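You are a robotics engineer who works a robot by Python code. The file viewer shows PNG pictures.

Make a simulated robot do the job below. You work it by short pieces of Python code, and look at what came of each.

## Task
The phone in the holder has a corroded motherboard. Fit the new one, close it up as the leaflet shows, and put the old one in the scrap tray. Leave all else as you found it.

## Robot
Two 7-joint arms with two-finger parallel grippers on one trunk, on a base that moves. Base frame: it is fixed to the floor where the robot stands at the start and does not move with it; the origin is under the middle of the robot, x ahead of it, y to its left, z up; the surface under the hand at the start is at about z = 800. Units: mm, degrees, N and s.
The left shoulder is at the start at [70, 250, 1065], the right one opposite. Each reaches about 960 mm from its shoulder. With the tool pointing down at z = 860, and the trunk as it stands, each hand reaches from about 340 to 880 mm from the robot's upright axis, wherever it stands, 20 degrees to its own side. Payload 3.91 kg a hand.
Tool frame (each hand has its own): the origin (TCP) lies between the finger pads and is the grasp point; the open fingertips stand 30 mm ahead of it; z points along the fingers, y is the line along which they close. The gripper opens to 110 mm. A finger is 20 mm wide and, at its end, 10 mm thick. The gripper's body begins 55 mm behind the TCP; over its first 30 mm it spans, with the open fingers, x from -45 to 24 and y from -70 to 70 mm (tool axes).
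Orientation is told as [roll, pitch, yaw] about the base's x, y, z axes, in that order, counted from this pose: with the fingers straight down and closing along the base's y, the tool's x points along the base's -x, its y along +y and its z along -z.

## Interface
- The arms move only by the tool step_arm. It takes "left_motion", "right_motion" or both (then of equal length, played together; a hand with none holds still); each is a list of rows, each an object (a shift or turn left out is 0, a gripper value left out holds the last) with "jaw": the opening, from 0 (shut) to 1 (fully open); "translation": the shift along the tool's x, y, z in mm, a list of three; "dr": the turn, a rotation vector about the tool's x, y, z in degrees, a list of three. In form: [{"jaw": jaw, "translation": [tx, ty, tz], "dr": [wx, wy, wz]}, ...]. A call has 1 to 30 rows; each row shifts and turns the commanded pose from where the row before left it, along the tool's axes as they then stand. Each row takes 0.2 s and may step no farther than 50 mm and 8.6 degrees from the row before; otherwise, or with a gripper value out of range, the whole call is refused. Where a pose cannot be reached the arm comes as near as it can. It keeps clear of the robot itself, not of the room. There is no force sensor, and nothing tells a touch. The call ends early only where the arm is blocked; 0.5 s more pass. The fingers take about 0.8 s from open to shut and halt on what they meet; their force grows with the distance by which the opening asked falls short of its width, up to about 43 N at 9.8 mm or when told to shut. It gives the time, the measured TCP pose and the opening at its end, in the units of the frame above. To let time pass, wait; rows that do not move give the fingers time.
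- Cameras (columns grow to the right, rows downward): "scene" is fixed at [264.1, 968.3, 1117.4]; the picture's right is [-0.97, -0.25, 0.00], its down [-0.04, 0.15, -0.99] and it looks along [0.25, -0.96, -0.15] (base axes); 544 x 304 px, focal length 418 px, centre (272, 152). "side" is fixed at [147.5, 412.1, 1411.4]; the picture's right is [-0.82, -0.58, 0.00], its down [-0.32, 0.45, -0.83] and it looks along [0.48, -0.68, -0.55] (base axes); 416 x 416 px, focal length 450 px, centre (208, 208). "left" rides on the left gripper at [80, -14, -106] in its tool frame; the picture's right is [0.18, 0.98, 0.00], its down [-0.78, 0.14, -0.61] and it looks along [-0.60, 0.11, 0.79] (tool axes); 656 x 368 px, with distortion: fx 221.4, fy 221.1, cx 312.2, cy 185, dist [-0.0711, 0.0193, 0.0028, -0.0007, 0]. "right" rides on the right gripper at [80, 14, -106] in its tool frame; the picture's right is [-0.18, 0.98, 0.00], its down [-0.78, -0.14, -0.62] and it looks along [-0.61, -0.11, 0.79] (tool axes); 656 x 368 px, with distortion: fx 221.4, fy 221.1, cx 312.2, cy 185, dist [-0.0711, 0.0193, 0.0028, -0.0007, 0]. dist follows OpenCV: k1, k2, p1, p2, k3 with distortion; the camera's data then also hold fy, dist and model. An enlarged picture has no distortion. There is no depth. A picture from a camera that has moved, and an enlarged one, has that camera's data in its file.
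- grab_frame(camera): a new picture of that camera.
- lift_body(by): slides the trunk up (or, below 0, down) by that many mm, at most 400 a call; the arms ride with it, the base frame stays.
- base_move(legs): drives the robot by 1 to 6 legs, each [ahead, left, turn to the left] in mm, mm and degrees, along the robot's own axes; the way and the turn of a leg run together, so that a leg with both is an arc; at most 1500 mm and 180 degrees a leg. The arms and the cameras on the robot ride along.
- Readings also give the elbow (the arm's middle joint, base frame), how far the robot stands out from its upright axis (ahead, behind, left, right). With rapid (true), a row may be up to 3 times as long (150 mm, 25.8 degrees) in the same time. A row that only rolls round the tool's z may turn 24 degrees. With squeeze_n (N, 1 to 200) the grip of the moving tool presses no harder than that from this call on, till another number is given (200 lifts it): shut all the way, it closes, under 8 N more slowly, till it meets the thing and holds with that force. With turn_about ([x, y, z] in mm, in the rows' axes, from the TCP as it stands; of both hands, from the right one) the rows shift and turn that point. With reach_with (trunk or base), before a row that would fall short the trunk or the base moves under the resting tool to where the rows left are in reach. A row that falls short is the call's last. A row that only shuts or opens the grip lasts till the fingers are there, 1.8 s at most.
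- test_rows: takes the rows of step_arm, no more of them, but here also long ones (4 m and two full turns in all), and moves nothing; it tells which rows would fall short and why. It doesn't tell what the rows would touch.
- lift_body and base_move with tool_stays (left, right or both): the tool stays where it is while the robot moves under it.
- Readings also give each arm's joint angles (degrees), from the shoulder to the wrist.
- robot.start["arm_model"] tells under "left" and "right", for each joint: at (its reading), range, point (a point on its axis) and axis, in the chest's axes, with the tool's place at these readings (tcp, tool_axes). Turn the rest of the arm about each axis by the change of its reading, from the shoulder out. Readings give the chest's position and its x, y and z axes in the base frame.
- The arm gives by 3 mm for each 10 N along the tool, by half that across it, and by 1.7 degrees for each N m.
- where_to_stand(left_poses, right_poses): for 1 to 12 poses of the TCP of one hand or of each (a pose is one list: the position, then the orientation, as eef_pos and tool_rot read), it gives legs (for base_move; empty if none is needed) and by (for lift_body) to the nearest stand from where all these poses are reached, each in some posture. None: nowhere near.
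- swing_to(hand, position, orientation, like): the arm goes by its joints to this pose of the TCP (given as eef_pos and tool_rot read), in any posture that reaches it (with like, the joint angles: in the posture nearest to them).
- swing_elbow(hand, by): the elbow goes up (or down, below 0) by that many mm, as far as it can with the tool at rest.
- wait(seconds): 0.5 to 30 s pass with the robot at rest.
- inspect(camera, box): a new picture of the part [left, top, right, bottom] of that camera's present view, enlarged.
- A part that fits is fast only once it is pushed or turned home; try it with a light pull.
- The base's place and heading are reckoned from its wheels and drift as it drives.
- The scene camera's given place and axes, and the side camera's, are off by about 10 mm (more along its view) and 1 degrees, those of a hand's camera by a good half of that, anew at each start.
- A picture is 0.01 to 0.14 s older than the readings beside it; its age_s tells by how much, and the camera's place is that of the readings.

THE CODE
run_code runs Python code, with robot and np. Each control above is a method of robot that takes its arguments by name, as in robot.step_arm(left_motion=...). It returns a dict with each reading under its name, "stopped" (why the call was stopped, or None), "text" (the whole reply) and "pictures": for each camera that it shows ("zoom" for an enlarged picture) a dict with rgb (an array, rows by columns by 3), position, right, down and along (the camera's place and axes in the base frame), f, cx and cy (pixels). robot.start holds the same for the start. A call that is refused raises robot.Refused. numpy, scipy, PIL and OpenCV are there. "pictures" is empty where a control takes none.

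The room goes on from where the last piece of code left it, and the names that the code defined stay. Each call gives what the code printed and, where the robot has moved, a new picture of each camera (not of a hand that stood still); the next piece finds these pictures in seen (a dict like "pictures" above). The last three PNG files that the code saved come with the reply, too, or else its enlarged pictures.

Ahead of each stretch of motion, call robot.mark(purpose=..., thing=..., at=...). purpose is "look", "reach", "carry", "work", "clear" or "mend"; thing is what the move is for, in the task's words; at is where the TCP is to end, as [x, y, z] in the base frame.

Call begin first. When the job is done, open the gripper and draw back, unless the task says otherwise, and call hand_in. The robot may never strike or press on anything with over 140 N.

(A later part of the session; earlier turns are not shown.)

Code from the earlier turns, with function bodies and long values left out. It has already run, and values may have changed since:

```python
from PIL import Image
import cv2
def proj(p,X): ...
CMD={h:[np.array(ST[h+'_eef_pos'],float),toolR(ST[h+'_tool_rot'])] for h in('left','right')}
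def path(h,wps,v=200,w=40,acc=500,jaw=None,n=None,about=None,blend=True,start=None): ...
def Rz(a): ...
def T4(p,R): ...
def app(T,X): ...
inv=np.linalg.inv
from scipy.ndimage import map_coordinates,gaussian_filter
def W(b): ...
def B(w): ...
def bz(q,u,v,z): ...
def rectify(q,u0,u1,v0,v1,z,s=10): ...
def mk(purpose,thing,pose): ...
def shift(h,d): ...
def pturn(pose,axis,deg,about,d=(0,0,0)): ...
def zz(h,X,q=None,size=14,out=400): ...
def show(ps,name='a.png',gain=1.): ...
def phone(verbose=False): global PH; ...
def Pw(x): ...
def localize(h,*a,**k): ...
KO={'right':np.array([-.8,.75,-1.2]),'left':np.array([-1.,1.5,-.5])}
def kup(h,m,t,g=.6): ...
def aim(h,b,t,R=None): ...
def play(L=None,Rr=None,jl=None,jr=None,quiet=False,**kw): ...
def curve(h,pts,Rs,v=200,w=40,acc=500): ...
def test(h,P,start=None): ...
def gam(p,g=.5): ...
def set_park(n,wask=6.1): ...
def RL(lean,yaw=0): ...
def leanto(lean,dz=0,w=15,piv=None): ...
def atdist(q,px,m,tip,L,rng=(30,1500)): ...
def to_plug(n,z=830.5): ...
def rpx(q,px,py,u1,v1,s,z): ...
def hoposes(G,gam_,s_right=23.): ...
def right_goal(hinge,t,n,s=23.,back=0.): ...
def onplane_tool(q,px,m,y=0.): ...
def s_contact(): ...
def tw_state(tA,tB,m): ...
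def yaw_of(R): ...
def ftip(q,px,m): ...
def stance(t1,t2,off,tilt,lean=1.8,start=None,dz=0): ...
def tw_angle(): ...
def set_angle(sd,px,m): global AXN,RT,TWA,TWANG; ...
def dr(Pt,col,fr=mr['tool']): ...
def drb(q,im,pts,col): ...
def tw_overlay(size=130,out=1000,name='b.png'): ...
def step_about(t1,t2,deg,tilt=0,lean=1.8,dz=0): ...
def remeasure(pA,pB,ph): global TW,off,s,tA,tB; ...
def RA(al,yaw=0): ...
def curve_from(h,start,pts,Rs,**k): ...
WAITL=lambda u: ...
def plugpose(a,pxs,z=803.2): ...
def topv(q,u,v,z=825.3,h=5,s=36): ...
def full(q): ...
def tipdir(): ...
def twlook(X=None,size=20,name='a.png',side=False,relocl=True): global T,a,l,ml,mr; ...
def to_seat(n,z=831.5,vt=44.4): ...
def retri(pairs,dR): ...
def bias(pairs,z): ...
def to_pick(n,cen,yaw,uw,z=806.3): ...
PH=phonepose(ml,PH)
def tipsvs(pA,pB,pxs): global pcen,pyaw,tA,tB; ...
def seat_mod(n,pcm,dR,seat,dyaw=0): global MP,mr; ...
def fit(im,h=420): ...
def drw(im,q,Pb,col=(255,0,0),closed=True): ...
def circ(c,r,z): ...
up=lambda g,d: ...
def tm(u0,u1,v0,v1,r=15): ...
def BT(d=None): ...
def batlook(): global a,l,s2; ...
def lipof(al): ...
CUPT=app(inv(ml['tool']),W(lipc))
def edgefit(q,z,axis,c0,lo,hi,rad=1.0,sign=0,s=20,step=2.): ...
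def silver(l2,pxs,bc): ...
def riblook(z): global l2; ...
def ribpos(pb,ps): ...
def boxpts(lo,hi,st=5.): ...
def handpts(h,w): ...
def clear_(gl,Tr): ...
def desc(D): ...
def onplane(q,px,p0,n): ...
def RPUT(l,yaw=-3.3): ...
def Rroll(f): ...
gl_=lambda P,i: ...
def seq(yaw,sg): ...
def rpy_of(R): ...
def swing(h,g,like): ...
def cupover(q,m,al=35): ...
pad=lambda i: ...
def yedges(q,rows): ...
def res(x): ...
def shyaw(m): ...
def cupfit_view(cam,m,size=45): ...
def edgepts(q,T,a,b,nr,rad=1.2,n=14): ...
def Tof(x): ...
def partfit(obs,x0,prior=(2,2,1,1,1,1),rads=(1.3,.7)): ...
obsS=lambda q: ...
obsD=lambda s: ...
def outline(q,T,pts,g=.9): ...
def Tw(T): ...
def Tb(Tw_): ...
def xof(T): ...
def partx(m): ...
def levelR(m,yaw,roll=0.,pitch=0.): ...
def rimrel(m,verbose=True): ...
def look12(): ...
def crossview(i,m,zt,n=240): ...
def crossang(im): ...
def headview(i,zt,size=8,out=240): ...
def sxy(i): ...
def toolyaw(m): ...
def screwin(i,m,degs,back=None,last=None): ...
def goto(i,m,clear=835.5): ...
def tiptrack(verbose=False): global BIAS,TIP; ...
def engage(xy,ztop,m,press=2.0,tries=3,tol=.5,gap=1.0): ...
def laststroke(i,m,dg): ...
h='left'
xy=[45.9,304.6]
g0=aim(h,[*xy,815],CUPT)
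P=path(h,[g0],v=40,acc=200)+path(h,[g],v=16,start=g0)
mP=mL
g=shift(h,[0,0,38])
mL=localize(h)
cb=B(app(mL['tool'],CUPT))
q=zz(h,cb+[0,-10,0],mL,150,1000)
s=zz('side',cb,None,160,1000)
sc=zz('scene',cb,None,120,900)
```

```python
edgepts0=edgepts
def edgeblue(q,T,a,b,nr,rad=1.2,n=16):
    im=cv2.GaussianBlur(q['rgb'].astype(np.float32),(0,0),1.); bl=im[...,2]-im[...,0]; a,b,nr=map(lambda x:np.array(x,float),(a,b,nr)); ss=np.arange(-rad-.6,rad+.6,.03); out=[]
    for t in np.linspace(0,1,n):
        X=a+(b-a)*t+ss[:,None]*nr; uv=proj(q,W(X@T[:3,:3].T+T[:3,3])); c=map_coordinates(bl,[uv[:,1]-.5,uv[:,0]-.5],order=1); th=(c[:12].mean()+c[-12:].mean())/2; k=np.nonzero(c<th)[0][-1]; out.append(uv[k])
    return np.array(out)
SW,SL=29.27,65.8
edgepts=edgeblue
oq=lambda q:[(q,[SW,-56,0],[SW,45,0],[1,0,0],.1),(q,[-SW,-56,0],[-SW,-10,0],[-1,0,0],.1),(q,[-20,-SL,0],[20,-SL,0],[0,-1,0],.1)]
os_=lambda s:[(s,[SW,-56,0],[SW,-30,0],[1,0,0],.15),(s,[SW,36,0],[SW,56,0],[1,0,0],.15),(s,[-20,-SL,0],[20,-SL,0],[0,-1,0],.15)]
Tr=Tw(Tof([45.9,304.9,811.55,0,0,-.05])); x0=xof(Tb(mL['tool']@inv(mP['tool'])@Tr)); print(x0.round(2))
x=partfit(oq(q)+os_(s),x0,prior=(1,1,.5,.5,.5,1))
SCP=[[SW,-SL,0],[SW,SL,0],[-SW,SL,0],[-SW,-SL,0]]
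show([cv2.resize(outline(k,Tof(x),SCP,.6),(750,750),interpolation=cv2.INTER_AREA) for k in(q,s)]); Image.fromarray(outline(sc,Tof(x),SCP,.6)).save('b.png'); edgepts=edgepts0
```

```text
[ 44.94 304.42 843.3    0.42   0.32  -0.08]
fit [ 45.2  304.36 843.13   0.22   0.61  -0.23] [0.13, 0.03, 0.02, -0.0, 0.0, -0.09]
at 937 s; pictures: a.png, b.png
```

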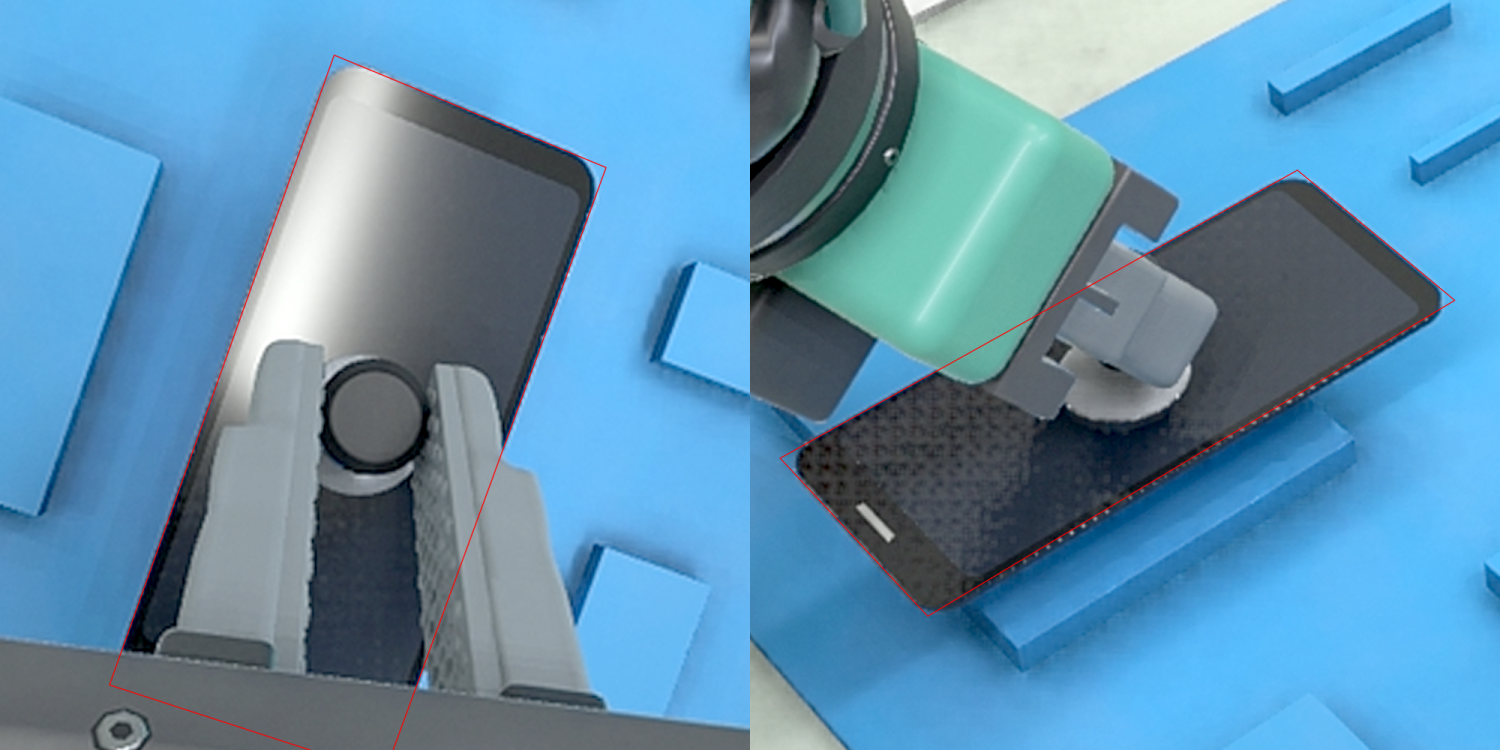

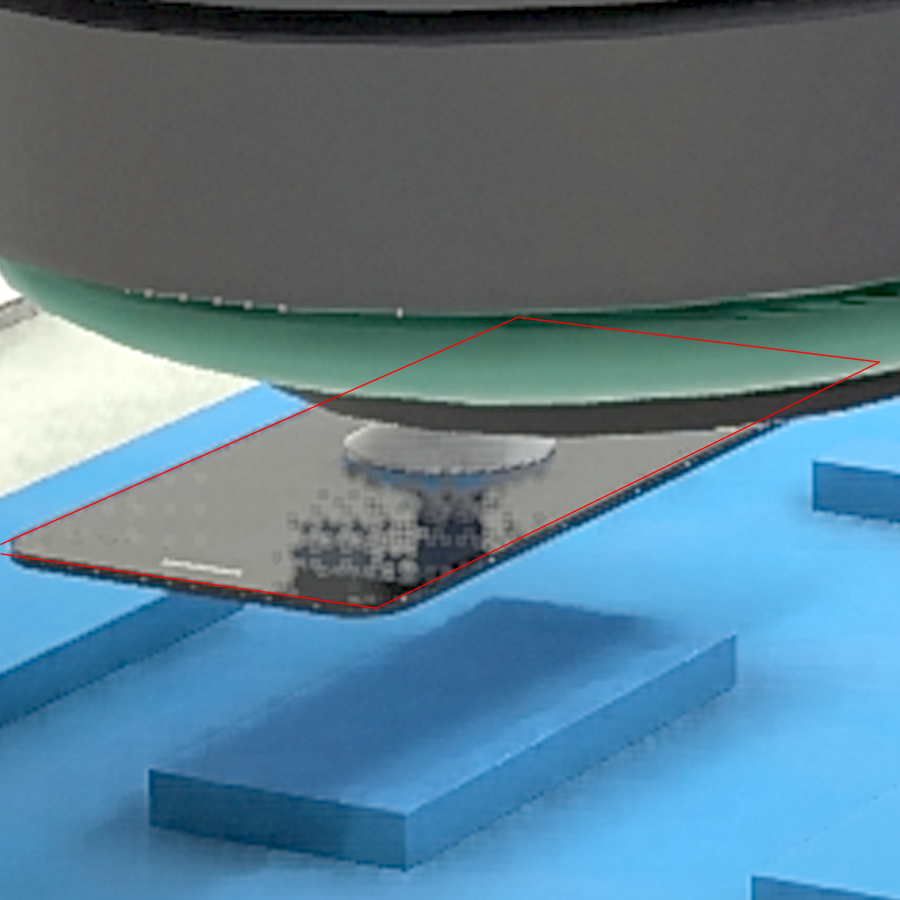

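```python
x=np.array([45.25,304.36,843.15,.3,.35,-.2]); PIT=inv(mL['tool'])@Tw(Tof(x)); SCT=PIT[:3,3].copy(); phone(True); tg=Pw([0,0,830])
R5=Rz(.35)@levelR(mL,PH[2],.15,-.1); KO[h]=np.array([1.8,3.1,.3])
g=aim(h,[tg[0],tg[1],837],SCT,R5)
P=curve(h,[aim(h,[42,280,856],SCT,R5)[0],aim(h,[tg[0],tg[1]+12,856],SCT,R5)[0],g[0]],[(.6,R5),(1,R5)],v=130,acc=170)
print(len(P),[B(p+R@SCT).round(0).tolist() for p,R in P]); print(clear_(g,T4(*CMD['right'])))
if test(h,P):
    mk('carry','screen',aim(h,[tg[0],tg[1],832.8],SCT,R5)); play(P); mL=localize(h); x=partx(mL); print(x.round(2))
    q=zz(h,[0,-15,835],mL,140,1000); s=zz('side',[0,0,832],None,150,1000)
    Image.fromarray(outline(q,Tof(x),SCP,.7)).save('a.png'); Image.fromarray(outline(s,Tof(x),SCP,.7)).save('b.png')
```

```text
phone [0.36 0.1  0.  ] [('of', 27, np.float64(-0.0)), ('or', 25, np.float64(0.1)), ('in', 29, np.float64(0.01)), ('il', 30, np.float64(-0.01))]
17 [[45.0, 299.0, 844.0], [43.0, 291.0, 848.0], [40.0, 277.0, 854.0], [37.0, 256.0, 856.0], [33.0, 232.0, 856.0], [29.0, 207.0, 856.0], [25.0, 183.0, 856.0], [22.0, 159.0, 856.0], [18.0, 134.0, 856.0], [14.0, 110.0, 856.0], [10.0, 86.0, 856.0], [7.0, 61.0, 856.0], [3.0, 37.0, 856.0], [-0.0, 16.0, 855.0], [-1.0, 4.0, 847.0], [-1.0, -1.0, 839.0], [-1.0, -3.0, 837.0]]
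[(85, 'cam', 'body'), (138, 'body', 'body'), (142, 'fing', 'body')]
every row is in reach
left t 942.0 pos [ 491.6 -243.1  879. ] rot [-0.4, 35.1, 89.7] w 18.3 err [ 1.4 -0.5  0.9] [0.05 0.22 0.13] q [89.5, 10.8, -93.4, 98.7, -95.9, 51.7, 7.5]
left loc n 13 0 60 med 0.04 None 0.09 sd 0.07 B [ -1.92  13.21 878.55] -cmd [2.3  2.82 0.44] [0.1  0.29 0.42]
[  0.74  -0.03 837.09   0.07   0.19   0.26]
at 942 s; pictures: scene, left, side, a.png, b.png
```

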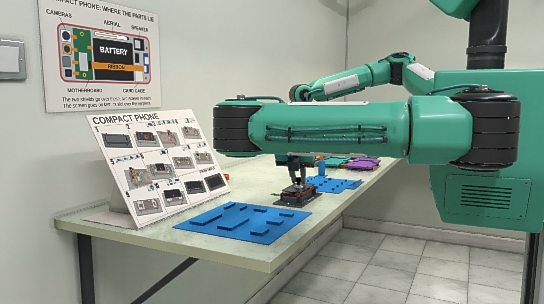

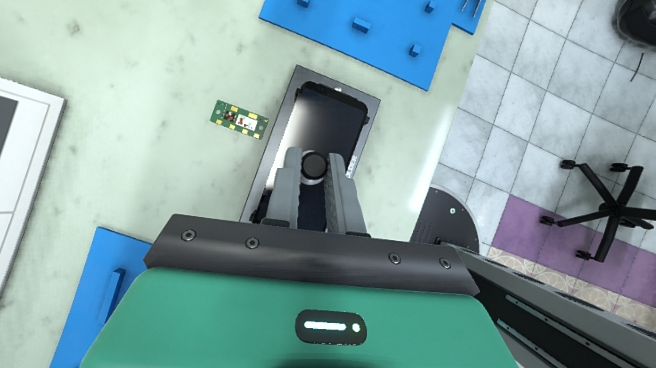

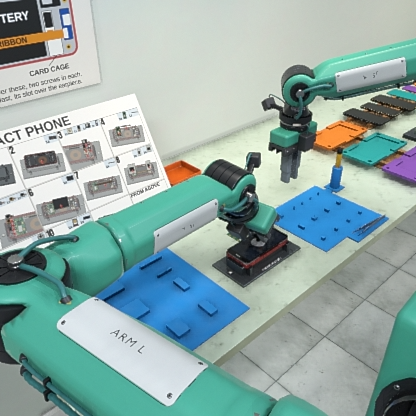

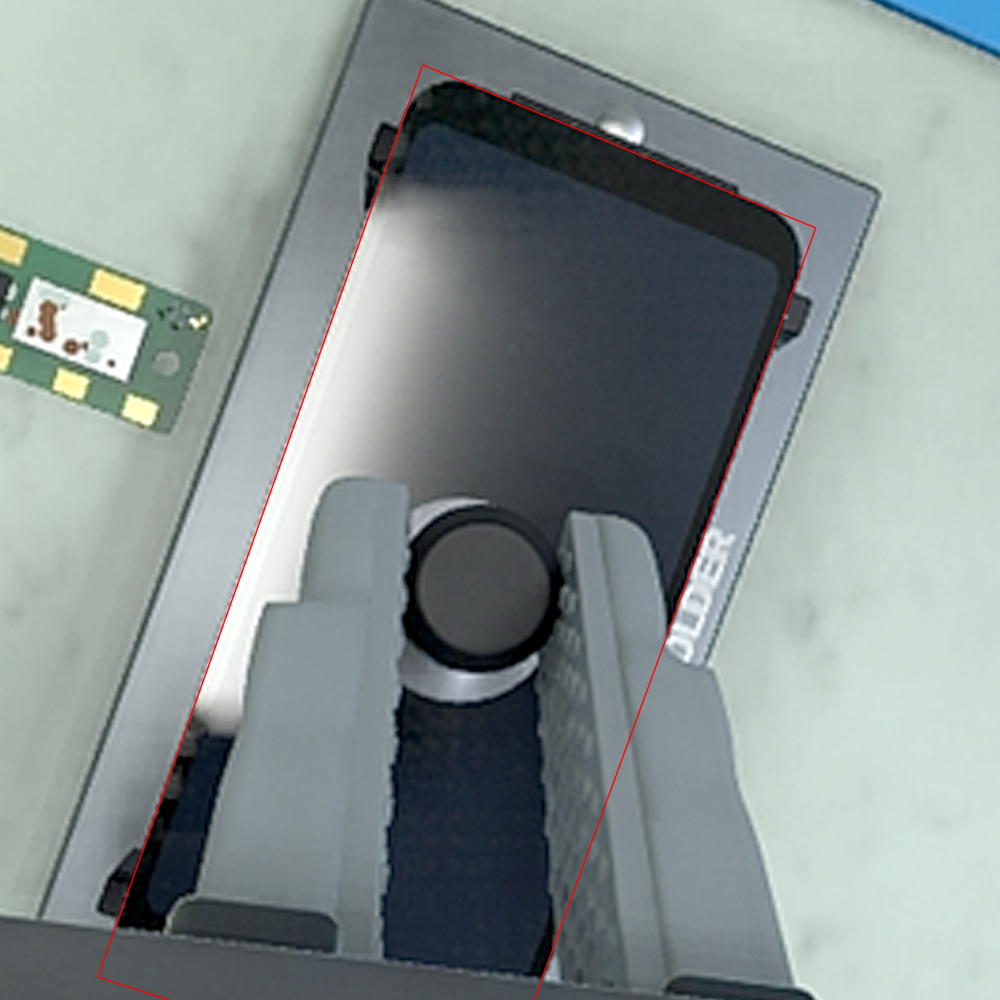

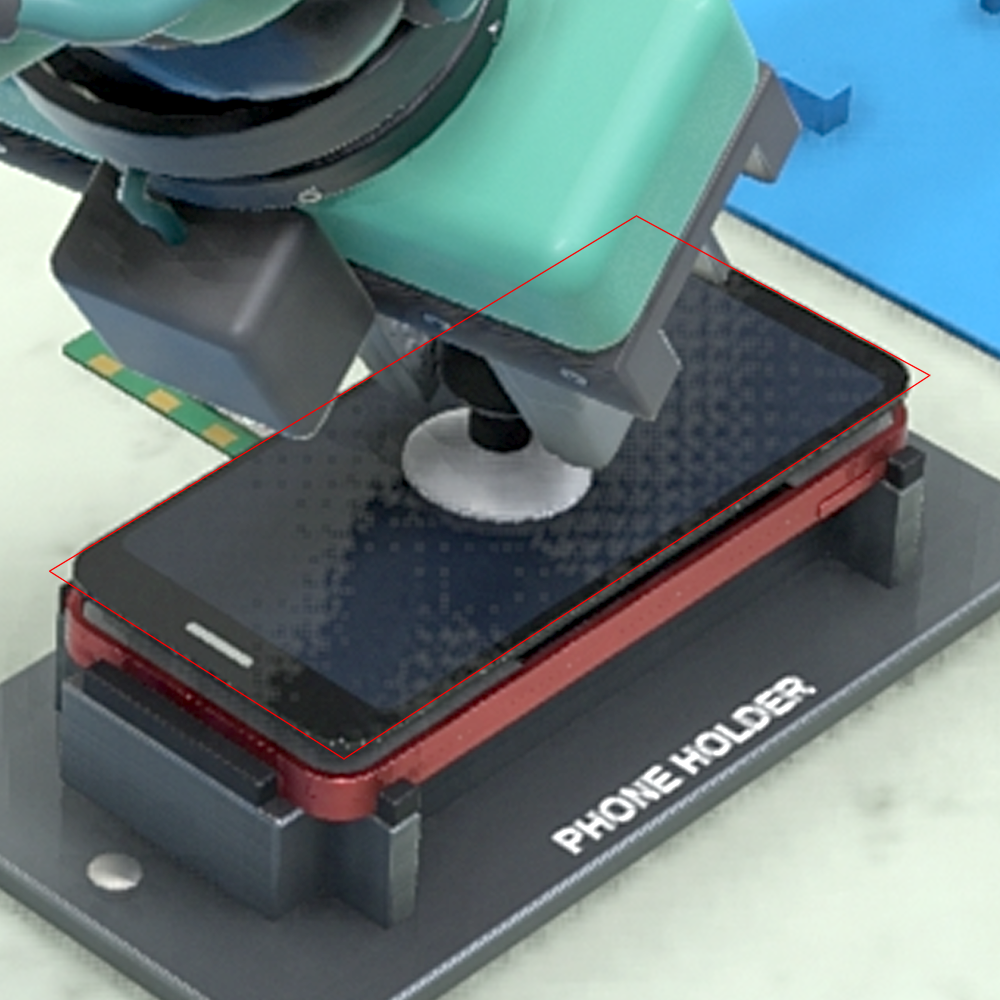

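```python
kup(h,mL,SCT,.85); R6=levelR(mL,PH[2],.1,0.)
g0=aim(h,[tg[0],tg[1],835.3],SCT,R6); g=aim(h,[tg[0],tg[1],833.9],SCT,R6)
play([g0,g]); mL=localize(h); x=partx(mL); print(x.round(2)); 
mR=localize('right')
def screenviews(x):
    s=zz('side',[0,0,832],None,150,1000); r_=zz('right',[5,-15,830],mR,150,1000)
    Image.fromarray(gam(s,.6)).save('a.png'); Image.fromarray(outline(r_,Tof(x),SCP,.6)).save('b.png')
    q=zz('left',[0,-15,835],mL,140,1000); Image.fromarray(gam(q,.6)).save('c.png')
screenviews(x)
```

```text
left t 942.6 pos [ 489.6 -242.6  876. ] rot [-0.8, 34.7, 88.9] w 18.3 err [-0.2 -0.2  1.1] [ 0.45  0.06 -0.19] q [89.3, 10.7, -93.7, 98.8, -96.3, 51.7, 7.2]
left loc n 12 1 57 med 0.04 0.02 0.08 sd 0.06 B [ -3.    13.4  875.01] -cmd [1.61 2.89 0.1 ] [0.35 0.05 0.17]
[ -0.16   0.35 833.51   0.36  -0.22  -0.24]
right loc n 21 1 66 med 0.04 0.14 0.11 sd 0.05 B [  67.93 -175.78  923.15] -cmd [-0.07  1.25  1.11] [-0.56 -0.15  0.24]
at 943 s; pictures: scene, left, side, a.png, b.png, c.png
```

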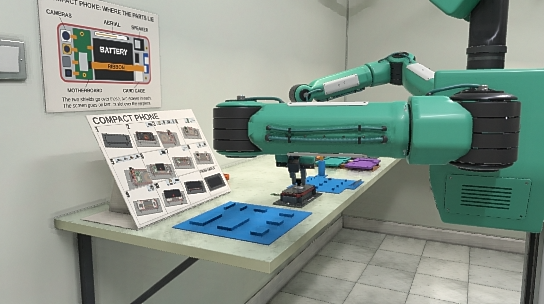

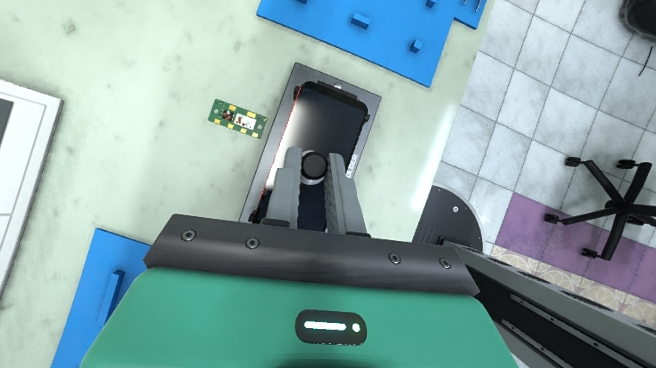

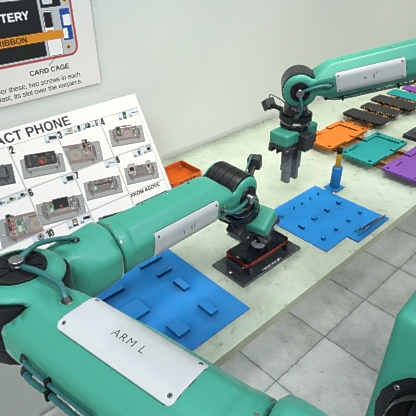

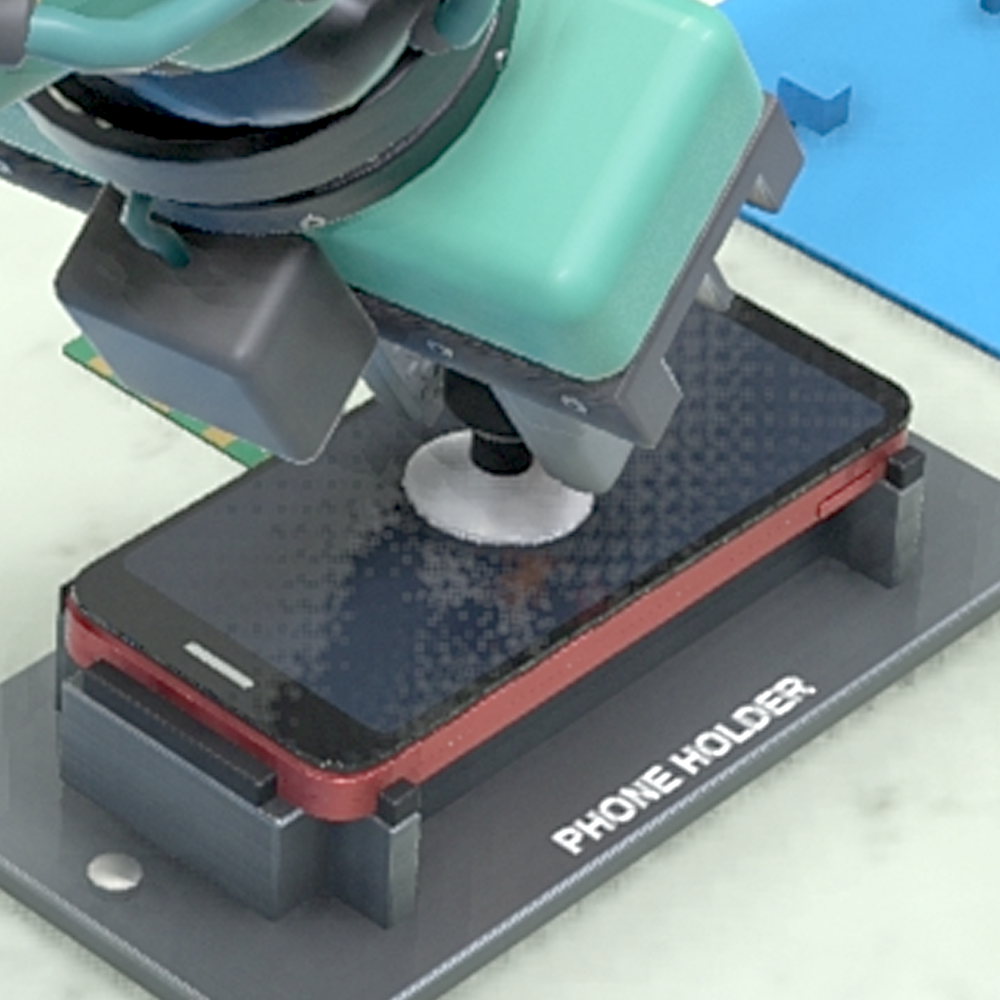

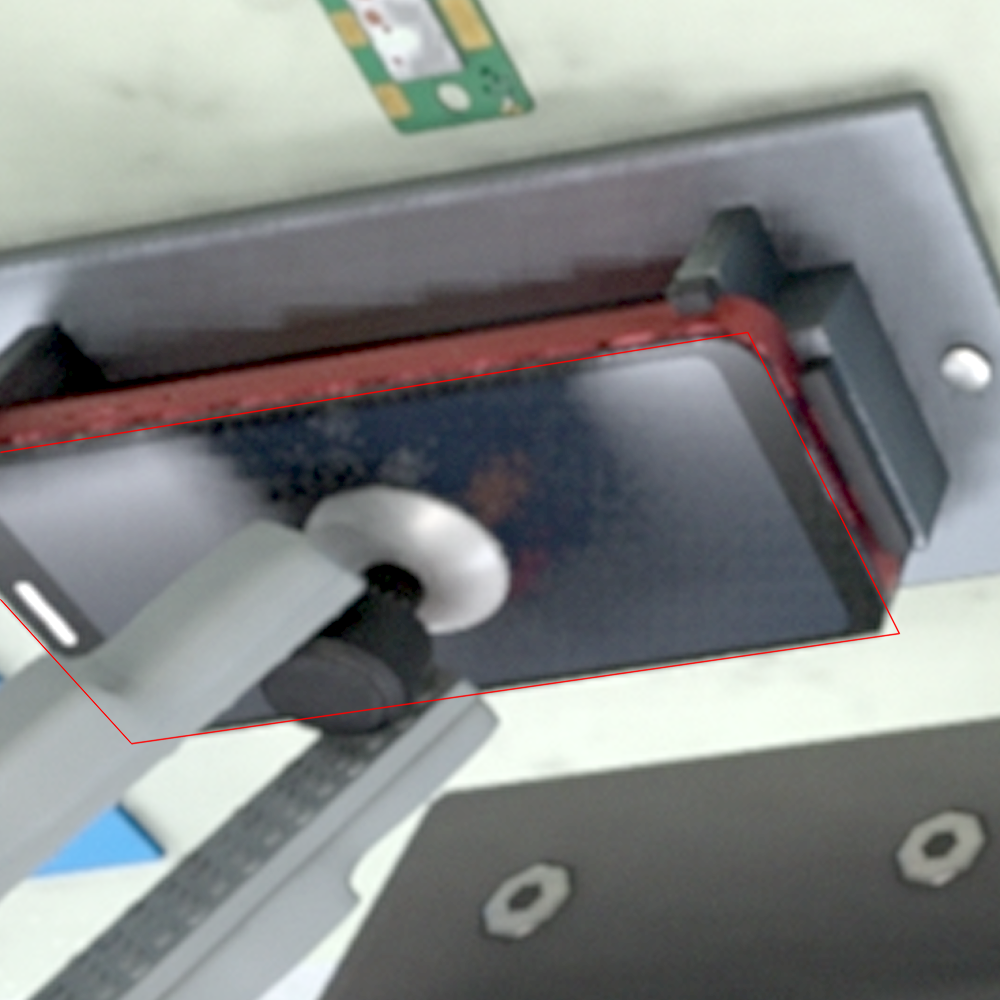

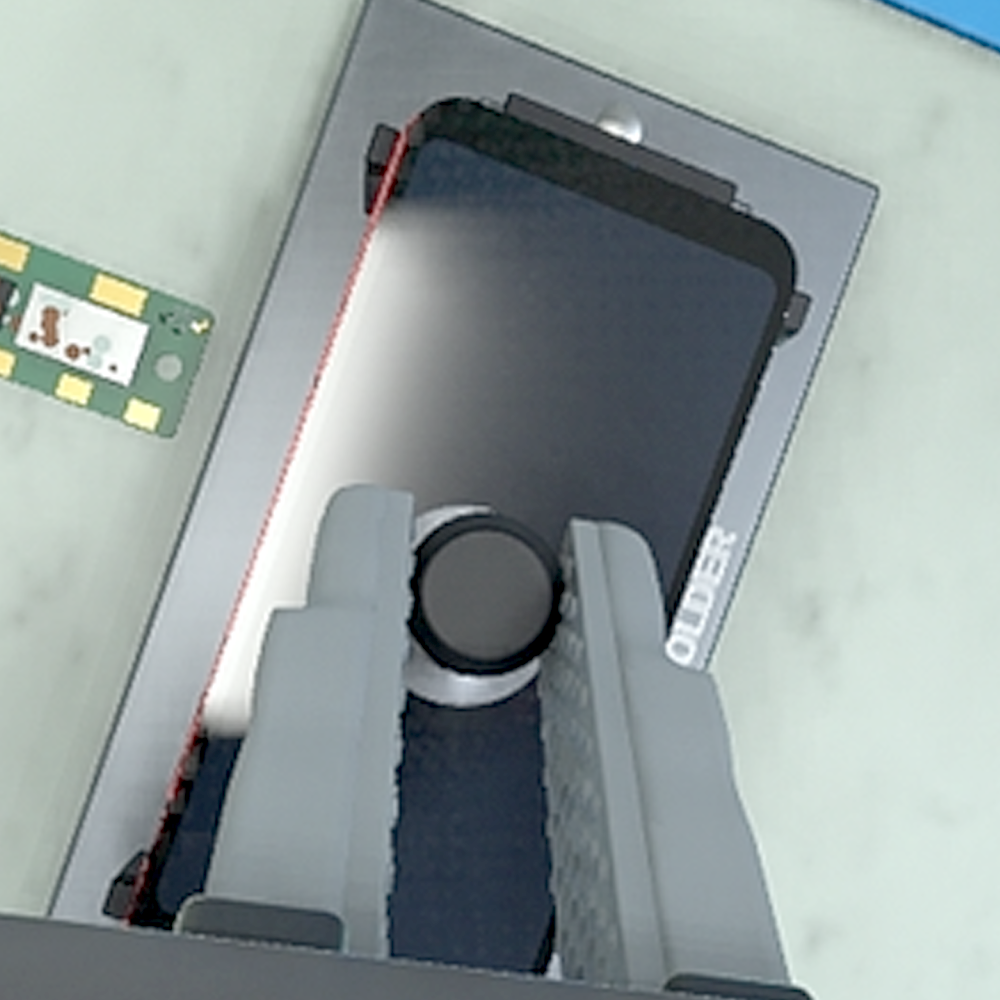

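```python
g=pturn(CMD[h],[0,0,1],.2,SCT,[.55,-.25,0]); play([g]); mL=localize(h); x=partx(mL); print(x.round(2)); 
q=zz('left',[0,-15,835],mL,140,1000); Image.fromarray(gam(q,.6)).save('c.png')
```

```text
left t 943.3 pos [ 489.8 -243.   875.7] rot [-0.9, 35.0, 89.2] w 18.3 err [-0.4 -0.2  0.8] [ 0.15 -0.05 -0.06] q [89.3, 10.8, -93.8, 98.9, -96.7, 51.5, 7.7]
left loc n 13 1 57 med 0.04 0.2 0.07 sd 0.07 B [ -2.74  12.9  874.75] -cmd [ 1.41  2.67 -0.18] [0.17 0.02 0.29]
[  0.17  -0.27 833.28   0.18  -0.22   0.1 ]
at 943 s; pictures: scene, side, c.png
```

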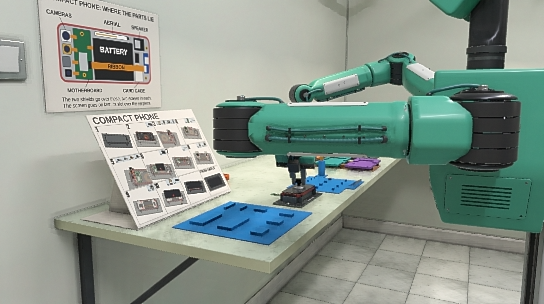

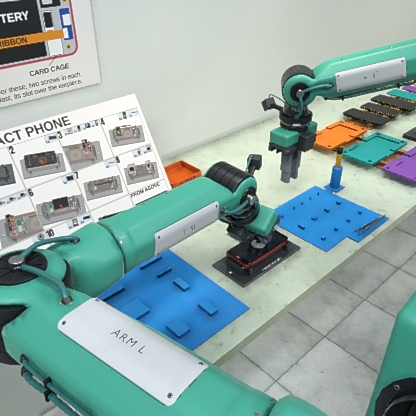

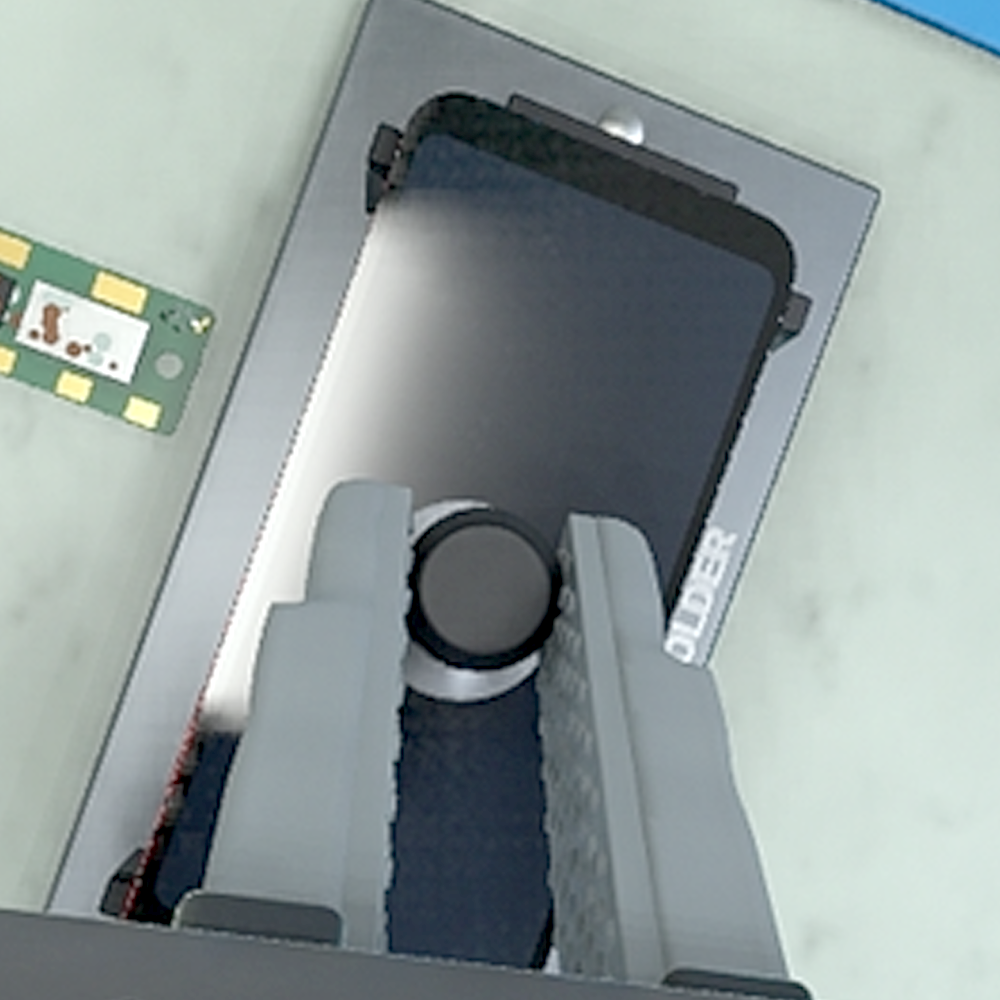

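```python
g=shift(h,[.15,.35,-.6]); g2=shift(h,[.15,.35,-2.4]); play([g,g2]); mL=localize(h); x=partx(mL); print(x.round(2)); 
def rimgap():
    "side camera: silhouette of the frame and where the screen's near edges stand on it"
    ims=[gam(zz('side',p,None,22,360),.7) for p in([-27,62,831],[-29,0,831],[-27,-62,831],[27,62,831])]
    ims2=[gam(zz('right',p,mR,26,360),.7) for p in([27,55,831],[29,0,831],[27,-62,831],[-27,-62,831])]
    Image.fromarray(np.concatenate([np.concatenate(ims,1),np.concatenate(ims2,1)])).save('a.png')
rimgap(); Image.fromarray(gam(zz('scene',[0,40,831],None,80,900),.7)).save('b.png')
```

```text
left t 944.0 pos [ 490.1 -243.   874.6] rot [-0.9, 35.0, 89.2] w 18.3 err [-0.3 -0.5  2.1] [ 0.15 -0.05 -0.06] q [89.1, 10.8, -93.7, 98.8, -96.7, 51.4, 7.5]
left loc n 12 1 57 med 0.04 0.33 0.06 sd 0.08 B [ -2.05  13.52 874.25] -cmd [1.93 2.98 1.71] [0.07 0.02 0.28]
[  0.86   0.27 832.81   0.07  -0.22   0.09]
at 944 s; pictures: scene, side, a.png, b.png
```

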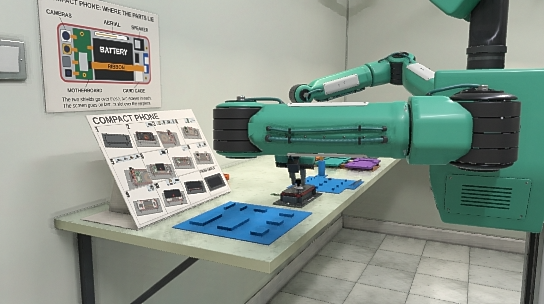

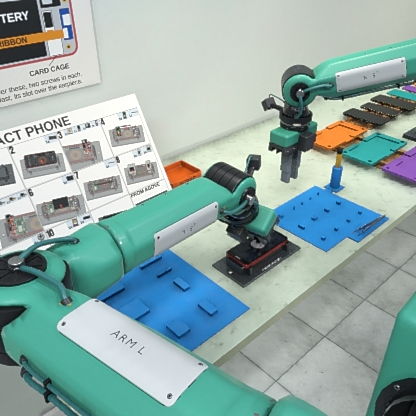

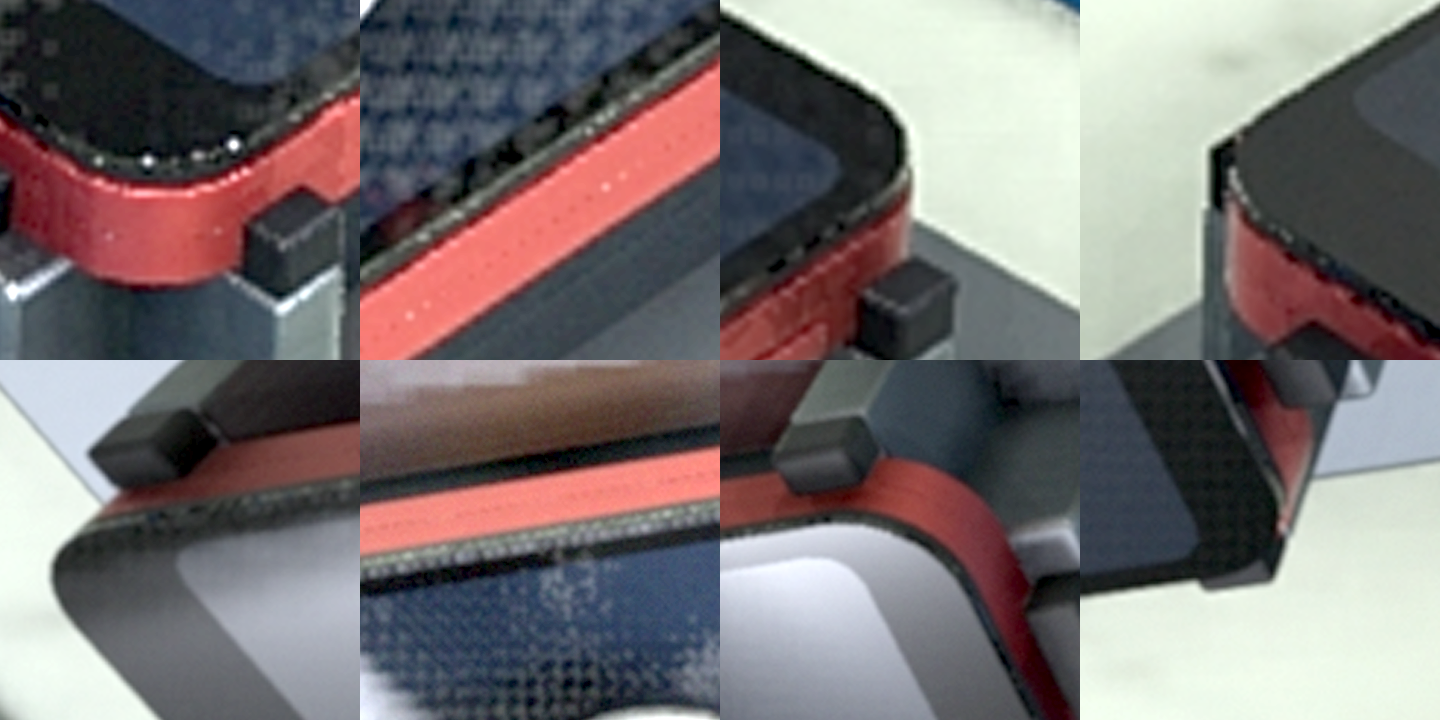

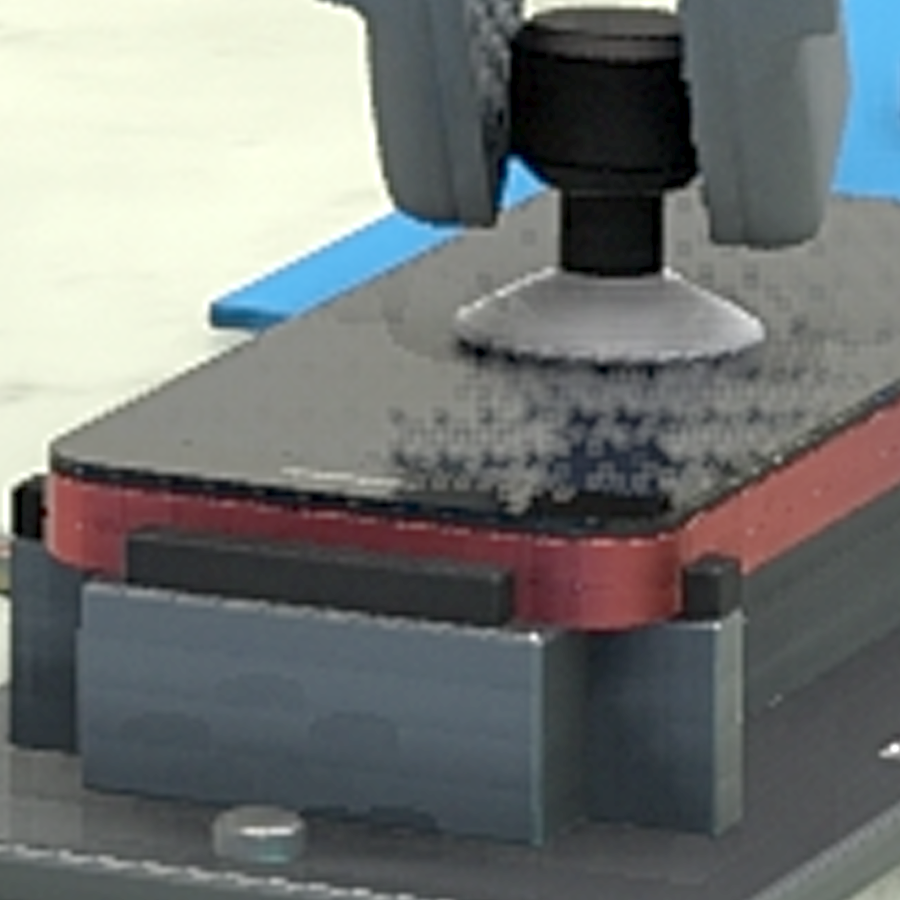

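```python
g=shift(h,[-.4,-.1,-5.2]); mk('work','screen',aim(h,[tg[0],tg[1],832.6],SCT)); P=path(h,[g],v=12); play(P+[P[-1]]); mL=localize(h); x=partx(mL); print(x.round(2)); 
rimgap(); Image.fromarray(gam(zz('scene',[0,40,831],None,80,900),.7)).save('b.png')
```

```text
left t 945.1 pos [ 489.8 -242.7  874.6] rot [-1.2, 35.6, 89.2] w 18.3 err [-0.2 -0.1  7.3] [-0.45 -0.29  0.12] q [89.0, 11.0, -93.8, 99.0, -97.2, 50.9, 7.6]
left loc n 13 1 56 med 0.04 0.44 0.06 sd 0.08 B [ -2.36  13.79 874.13] -cmd [2.04 3.36 6.84] [-0.4  -0.3   0.27]
[  0.78   0.2  832.82  -0.4   -0.54   0.08]
at 945 s; pictures: scene, side, a.png, b.png
```

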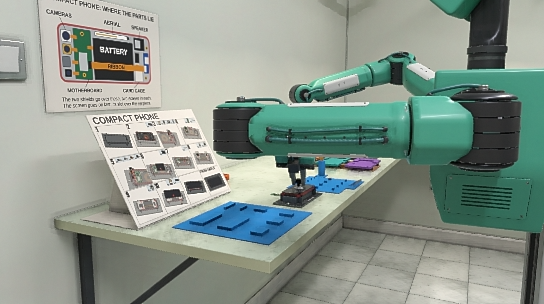

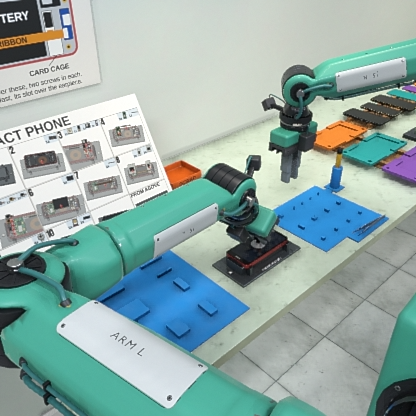

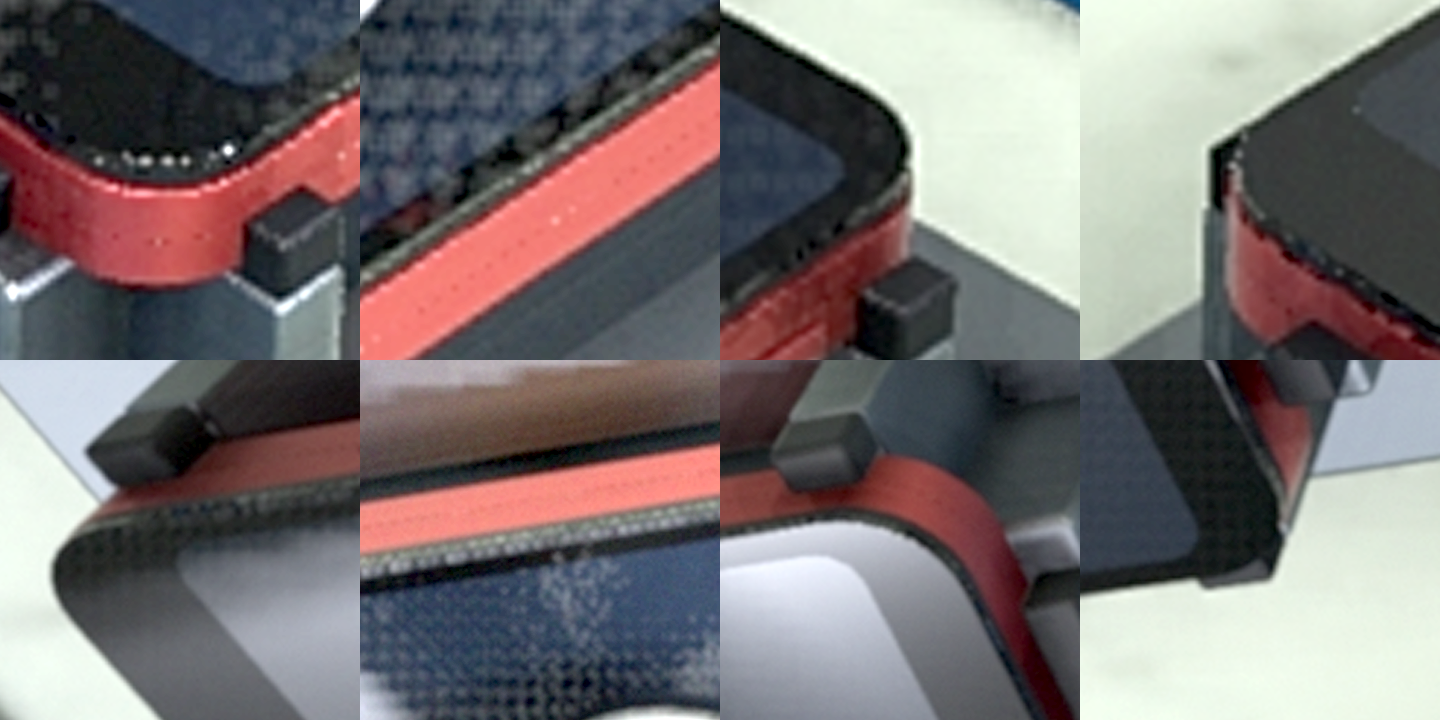

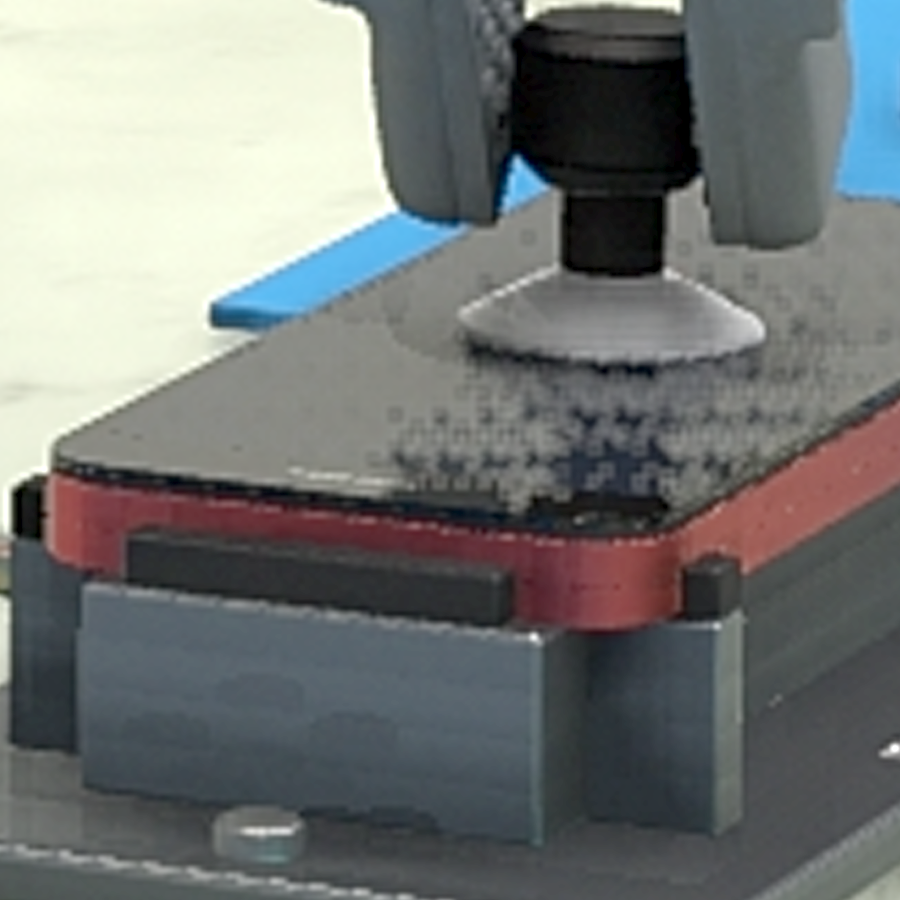

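```python
PRESSED=[CMD[h][0].copy(),CMD[h][1].copy()]
bef=[zz('scene',[-15,62,828],None,40,480),zz('side',[-27,-58,828],None,25,480),zz('right',[27,-58,828],mR,30,480)]
g=shift(h,[0,0,8.6]); play(path(h,[g],v=14)); mL=localize(h); x=partx(mL); print(x.round(2))
aft=[zz('scene',[-15,62,828],None,40,480),zz('side',[-27,-58,828],None,25,480),zz('right',[27,-58,828],mR,30,480)]
Image.fromarray(np.concatenate([np.concatenate([gam(k,.7) for k in r_],1) for r_ in(bef,aft)])).save('a.png')
```

```text
left t 946.2 pos [ 491.6 -242.   875.5] rot [-1.0, 35.0, 89.2] w 18.3 err [ 1.6  0.6 -0.4] [ 0.15 -0.13  0.  ] q [89.3, 10.8, -93.6, 98.8, -96.5, 51.7, 7.6]
left loc n 13 0 59 med 0.04 None 0.09 sd 0.07 B [ -2.22  13.11 876.21] -cmd [2.18 2.74 0.32] [0.19 0.01 0.29]
[  0.71  -0.05 834.74   0.2   -0.23   0.1 ]
at 946 s; pictures: scene, side, a.png
```

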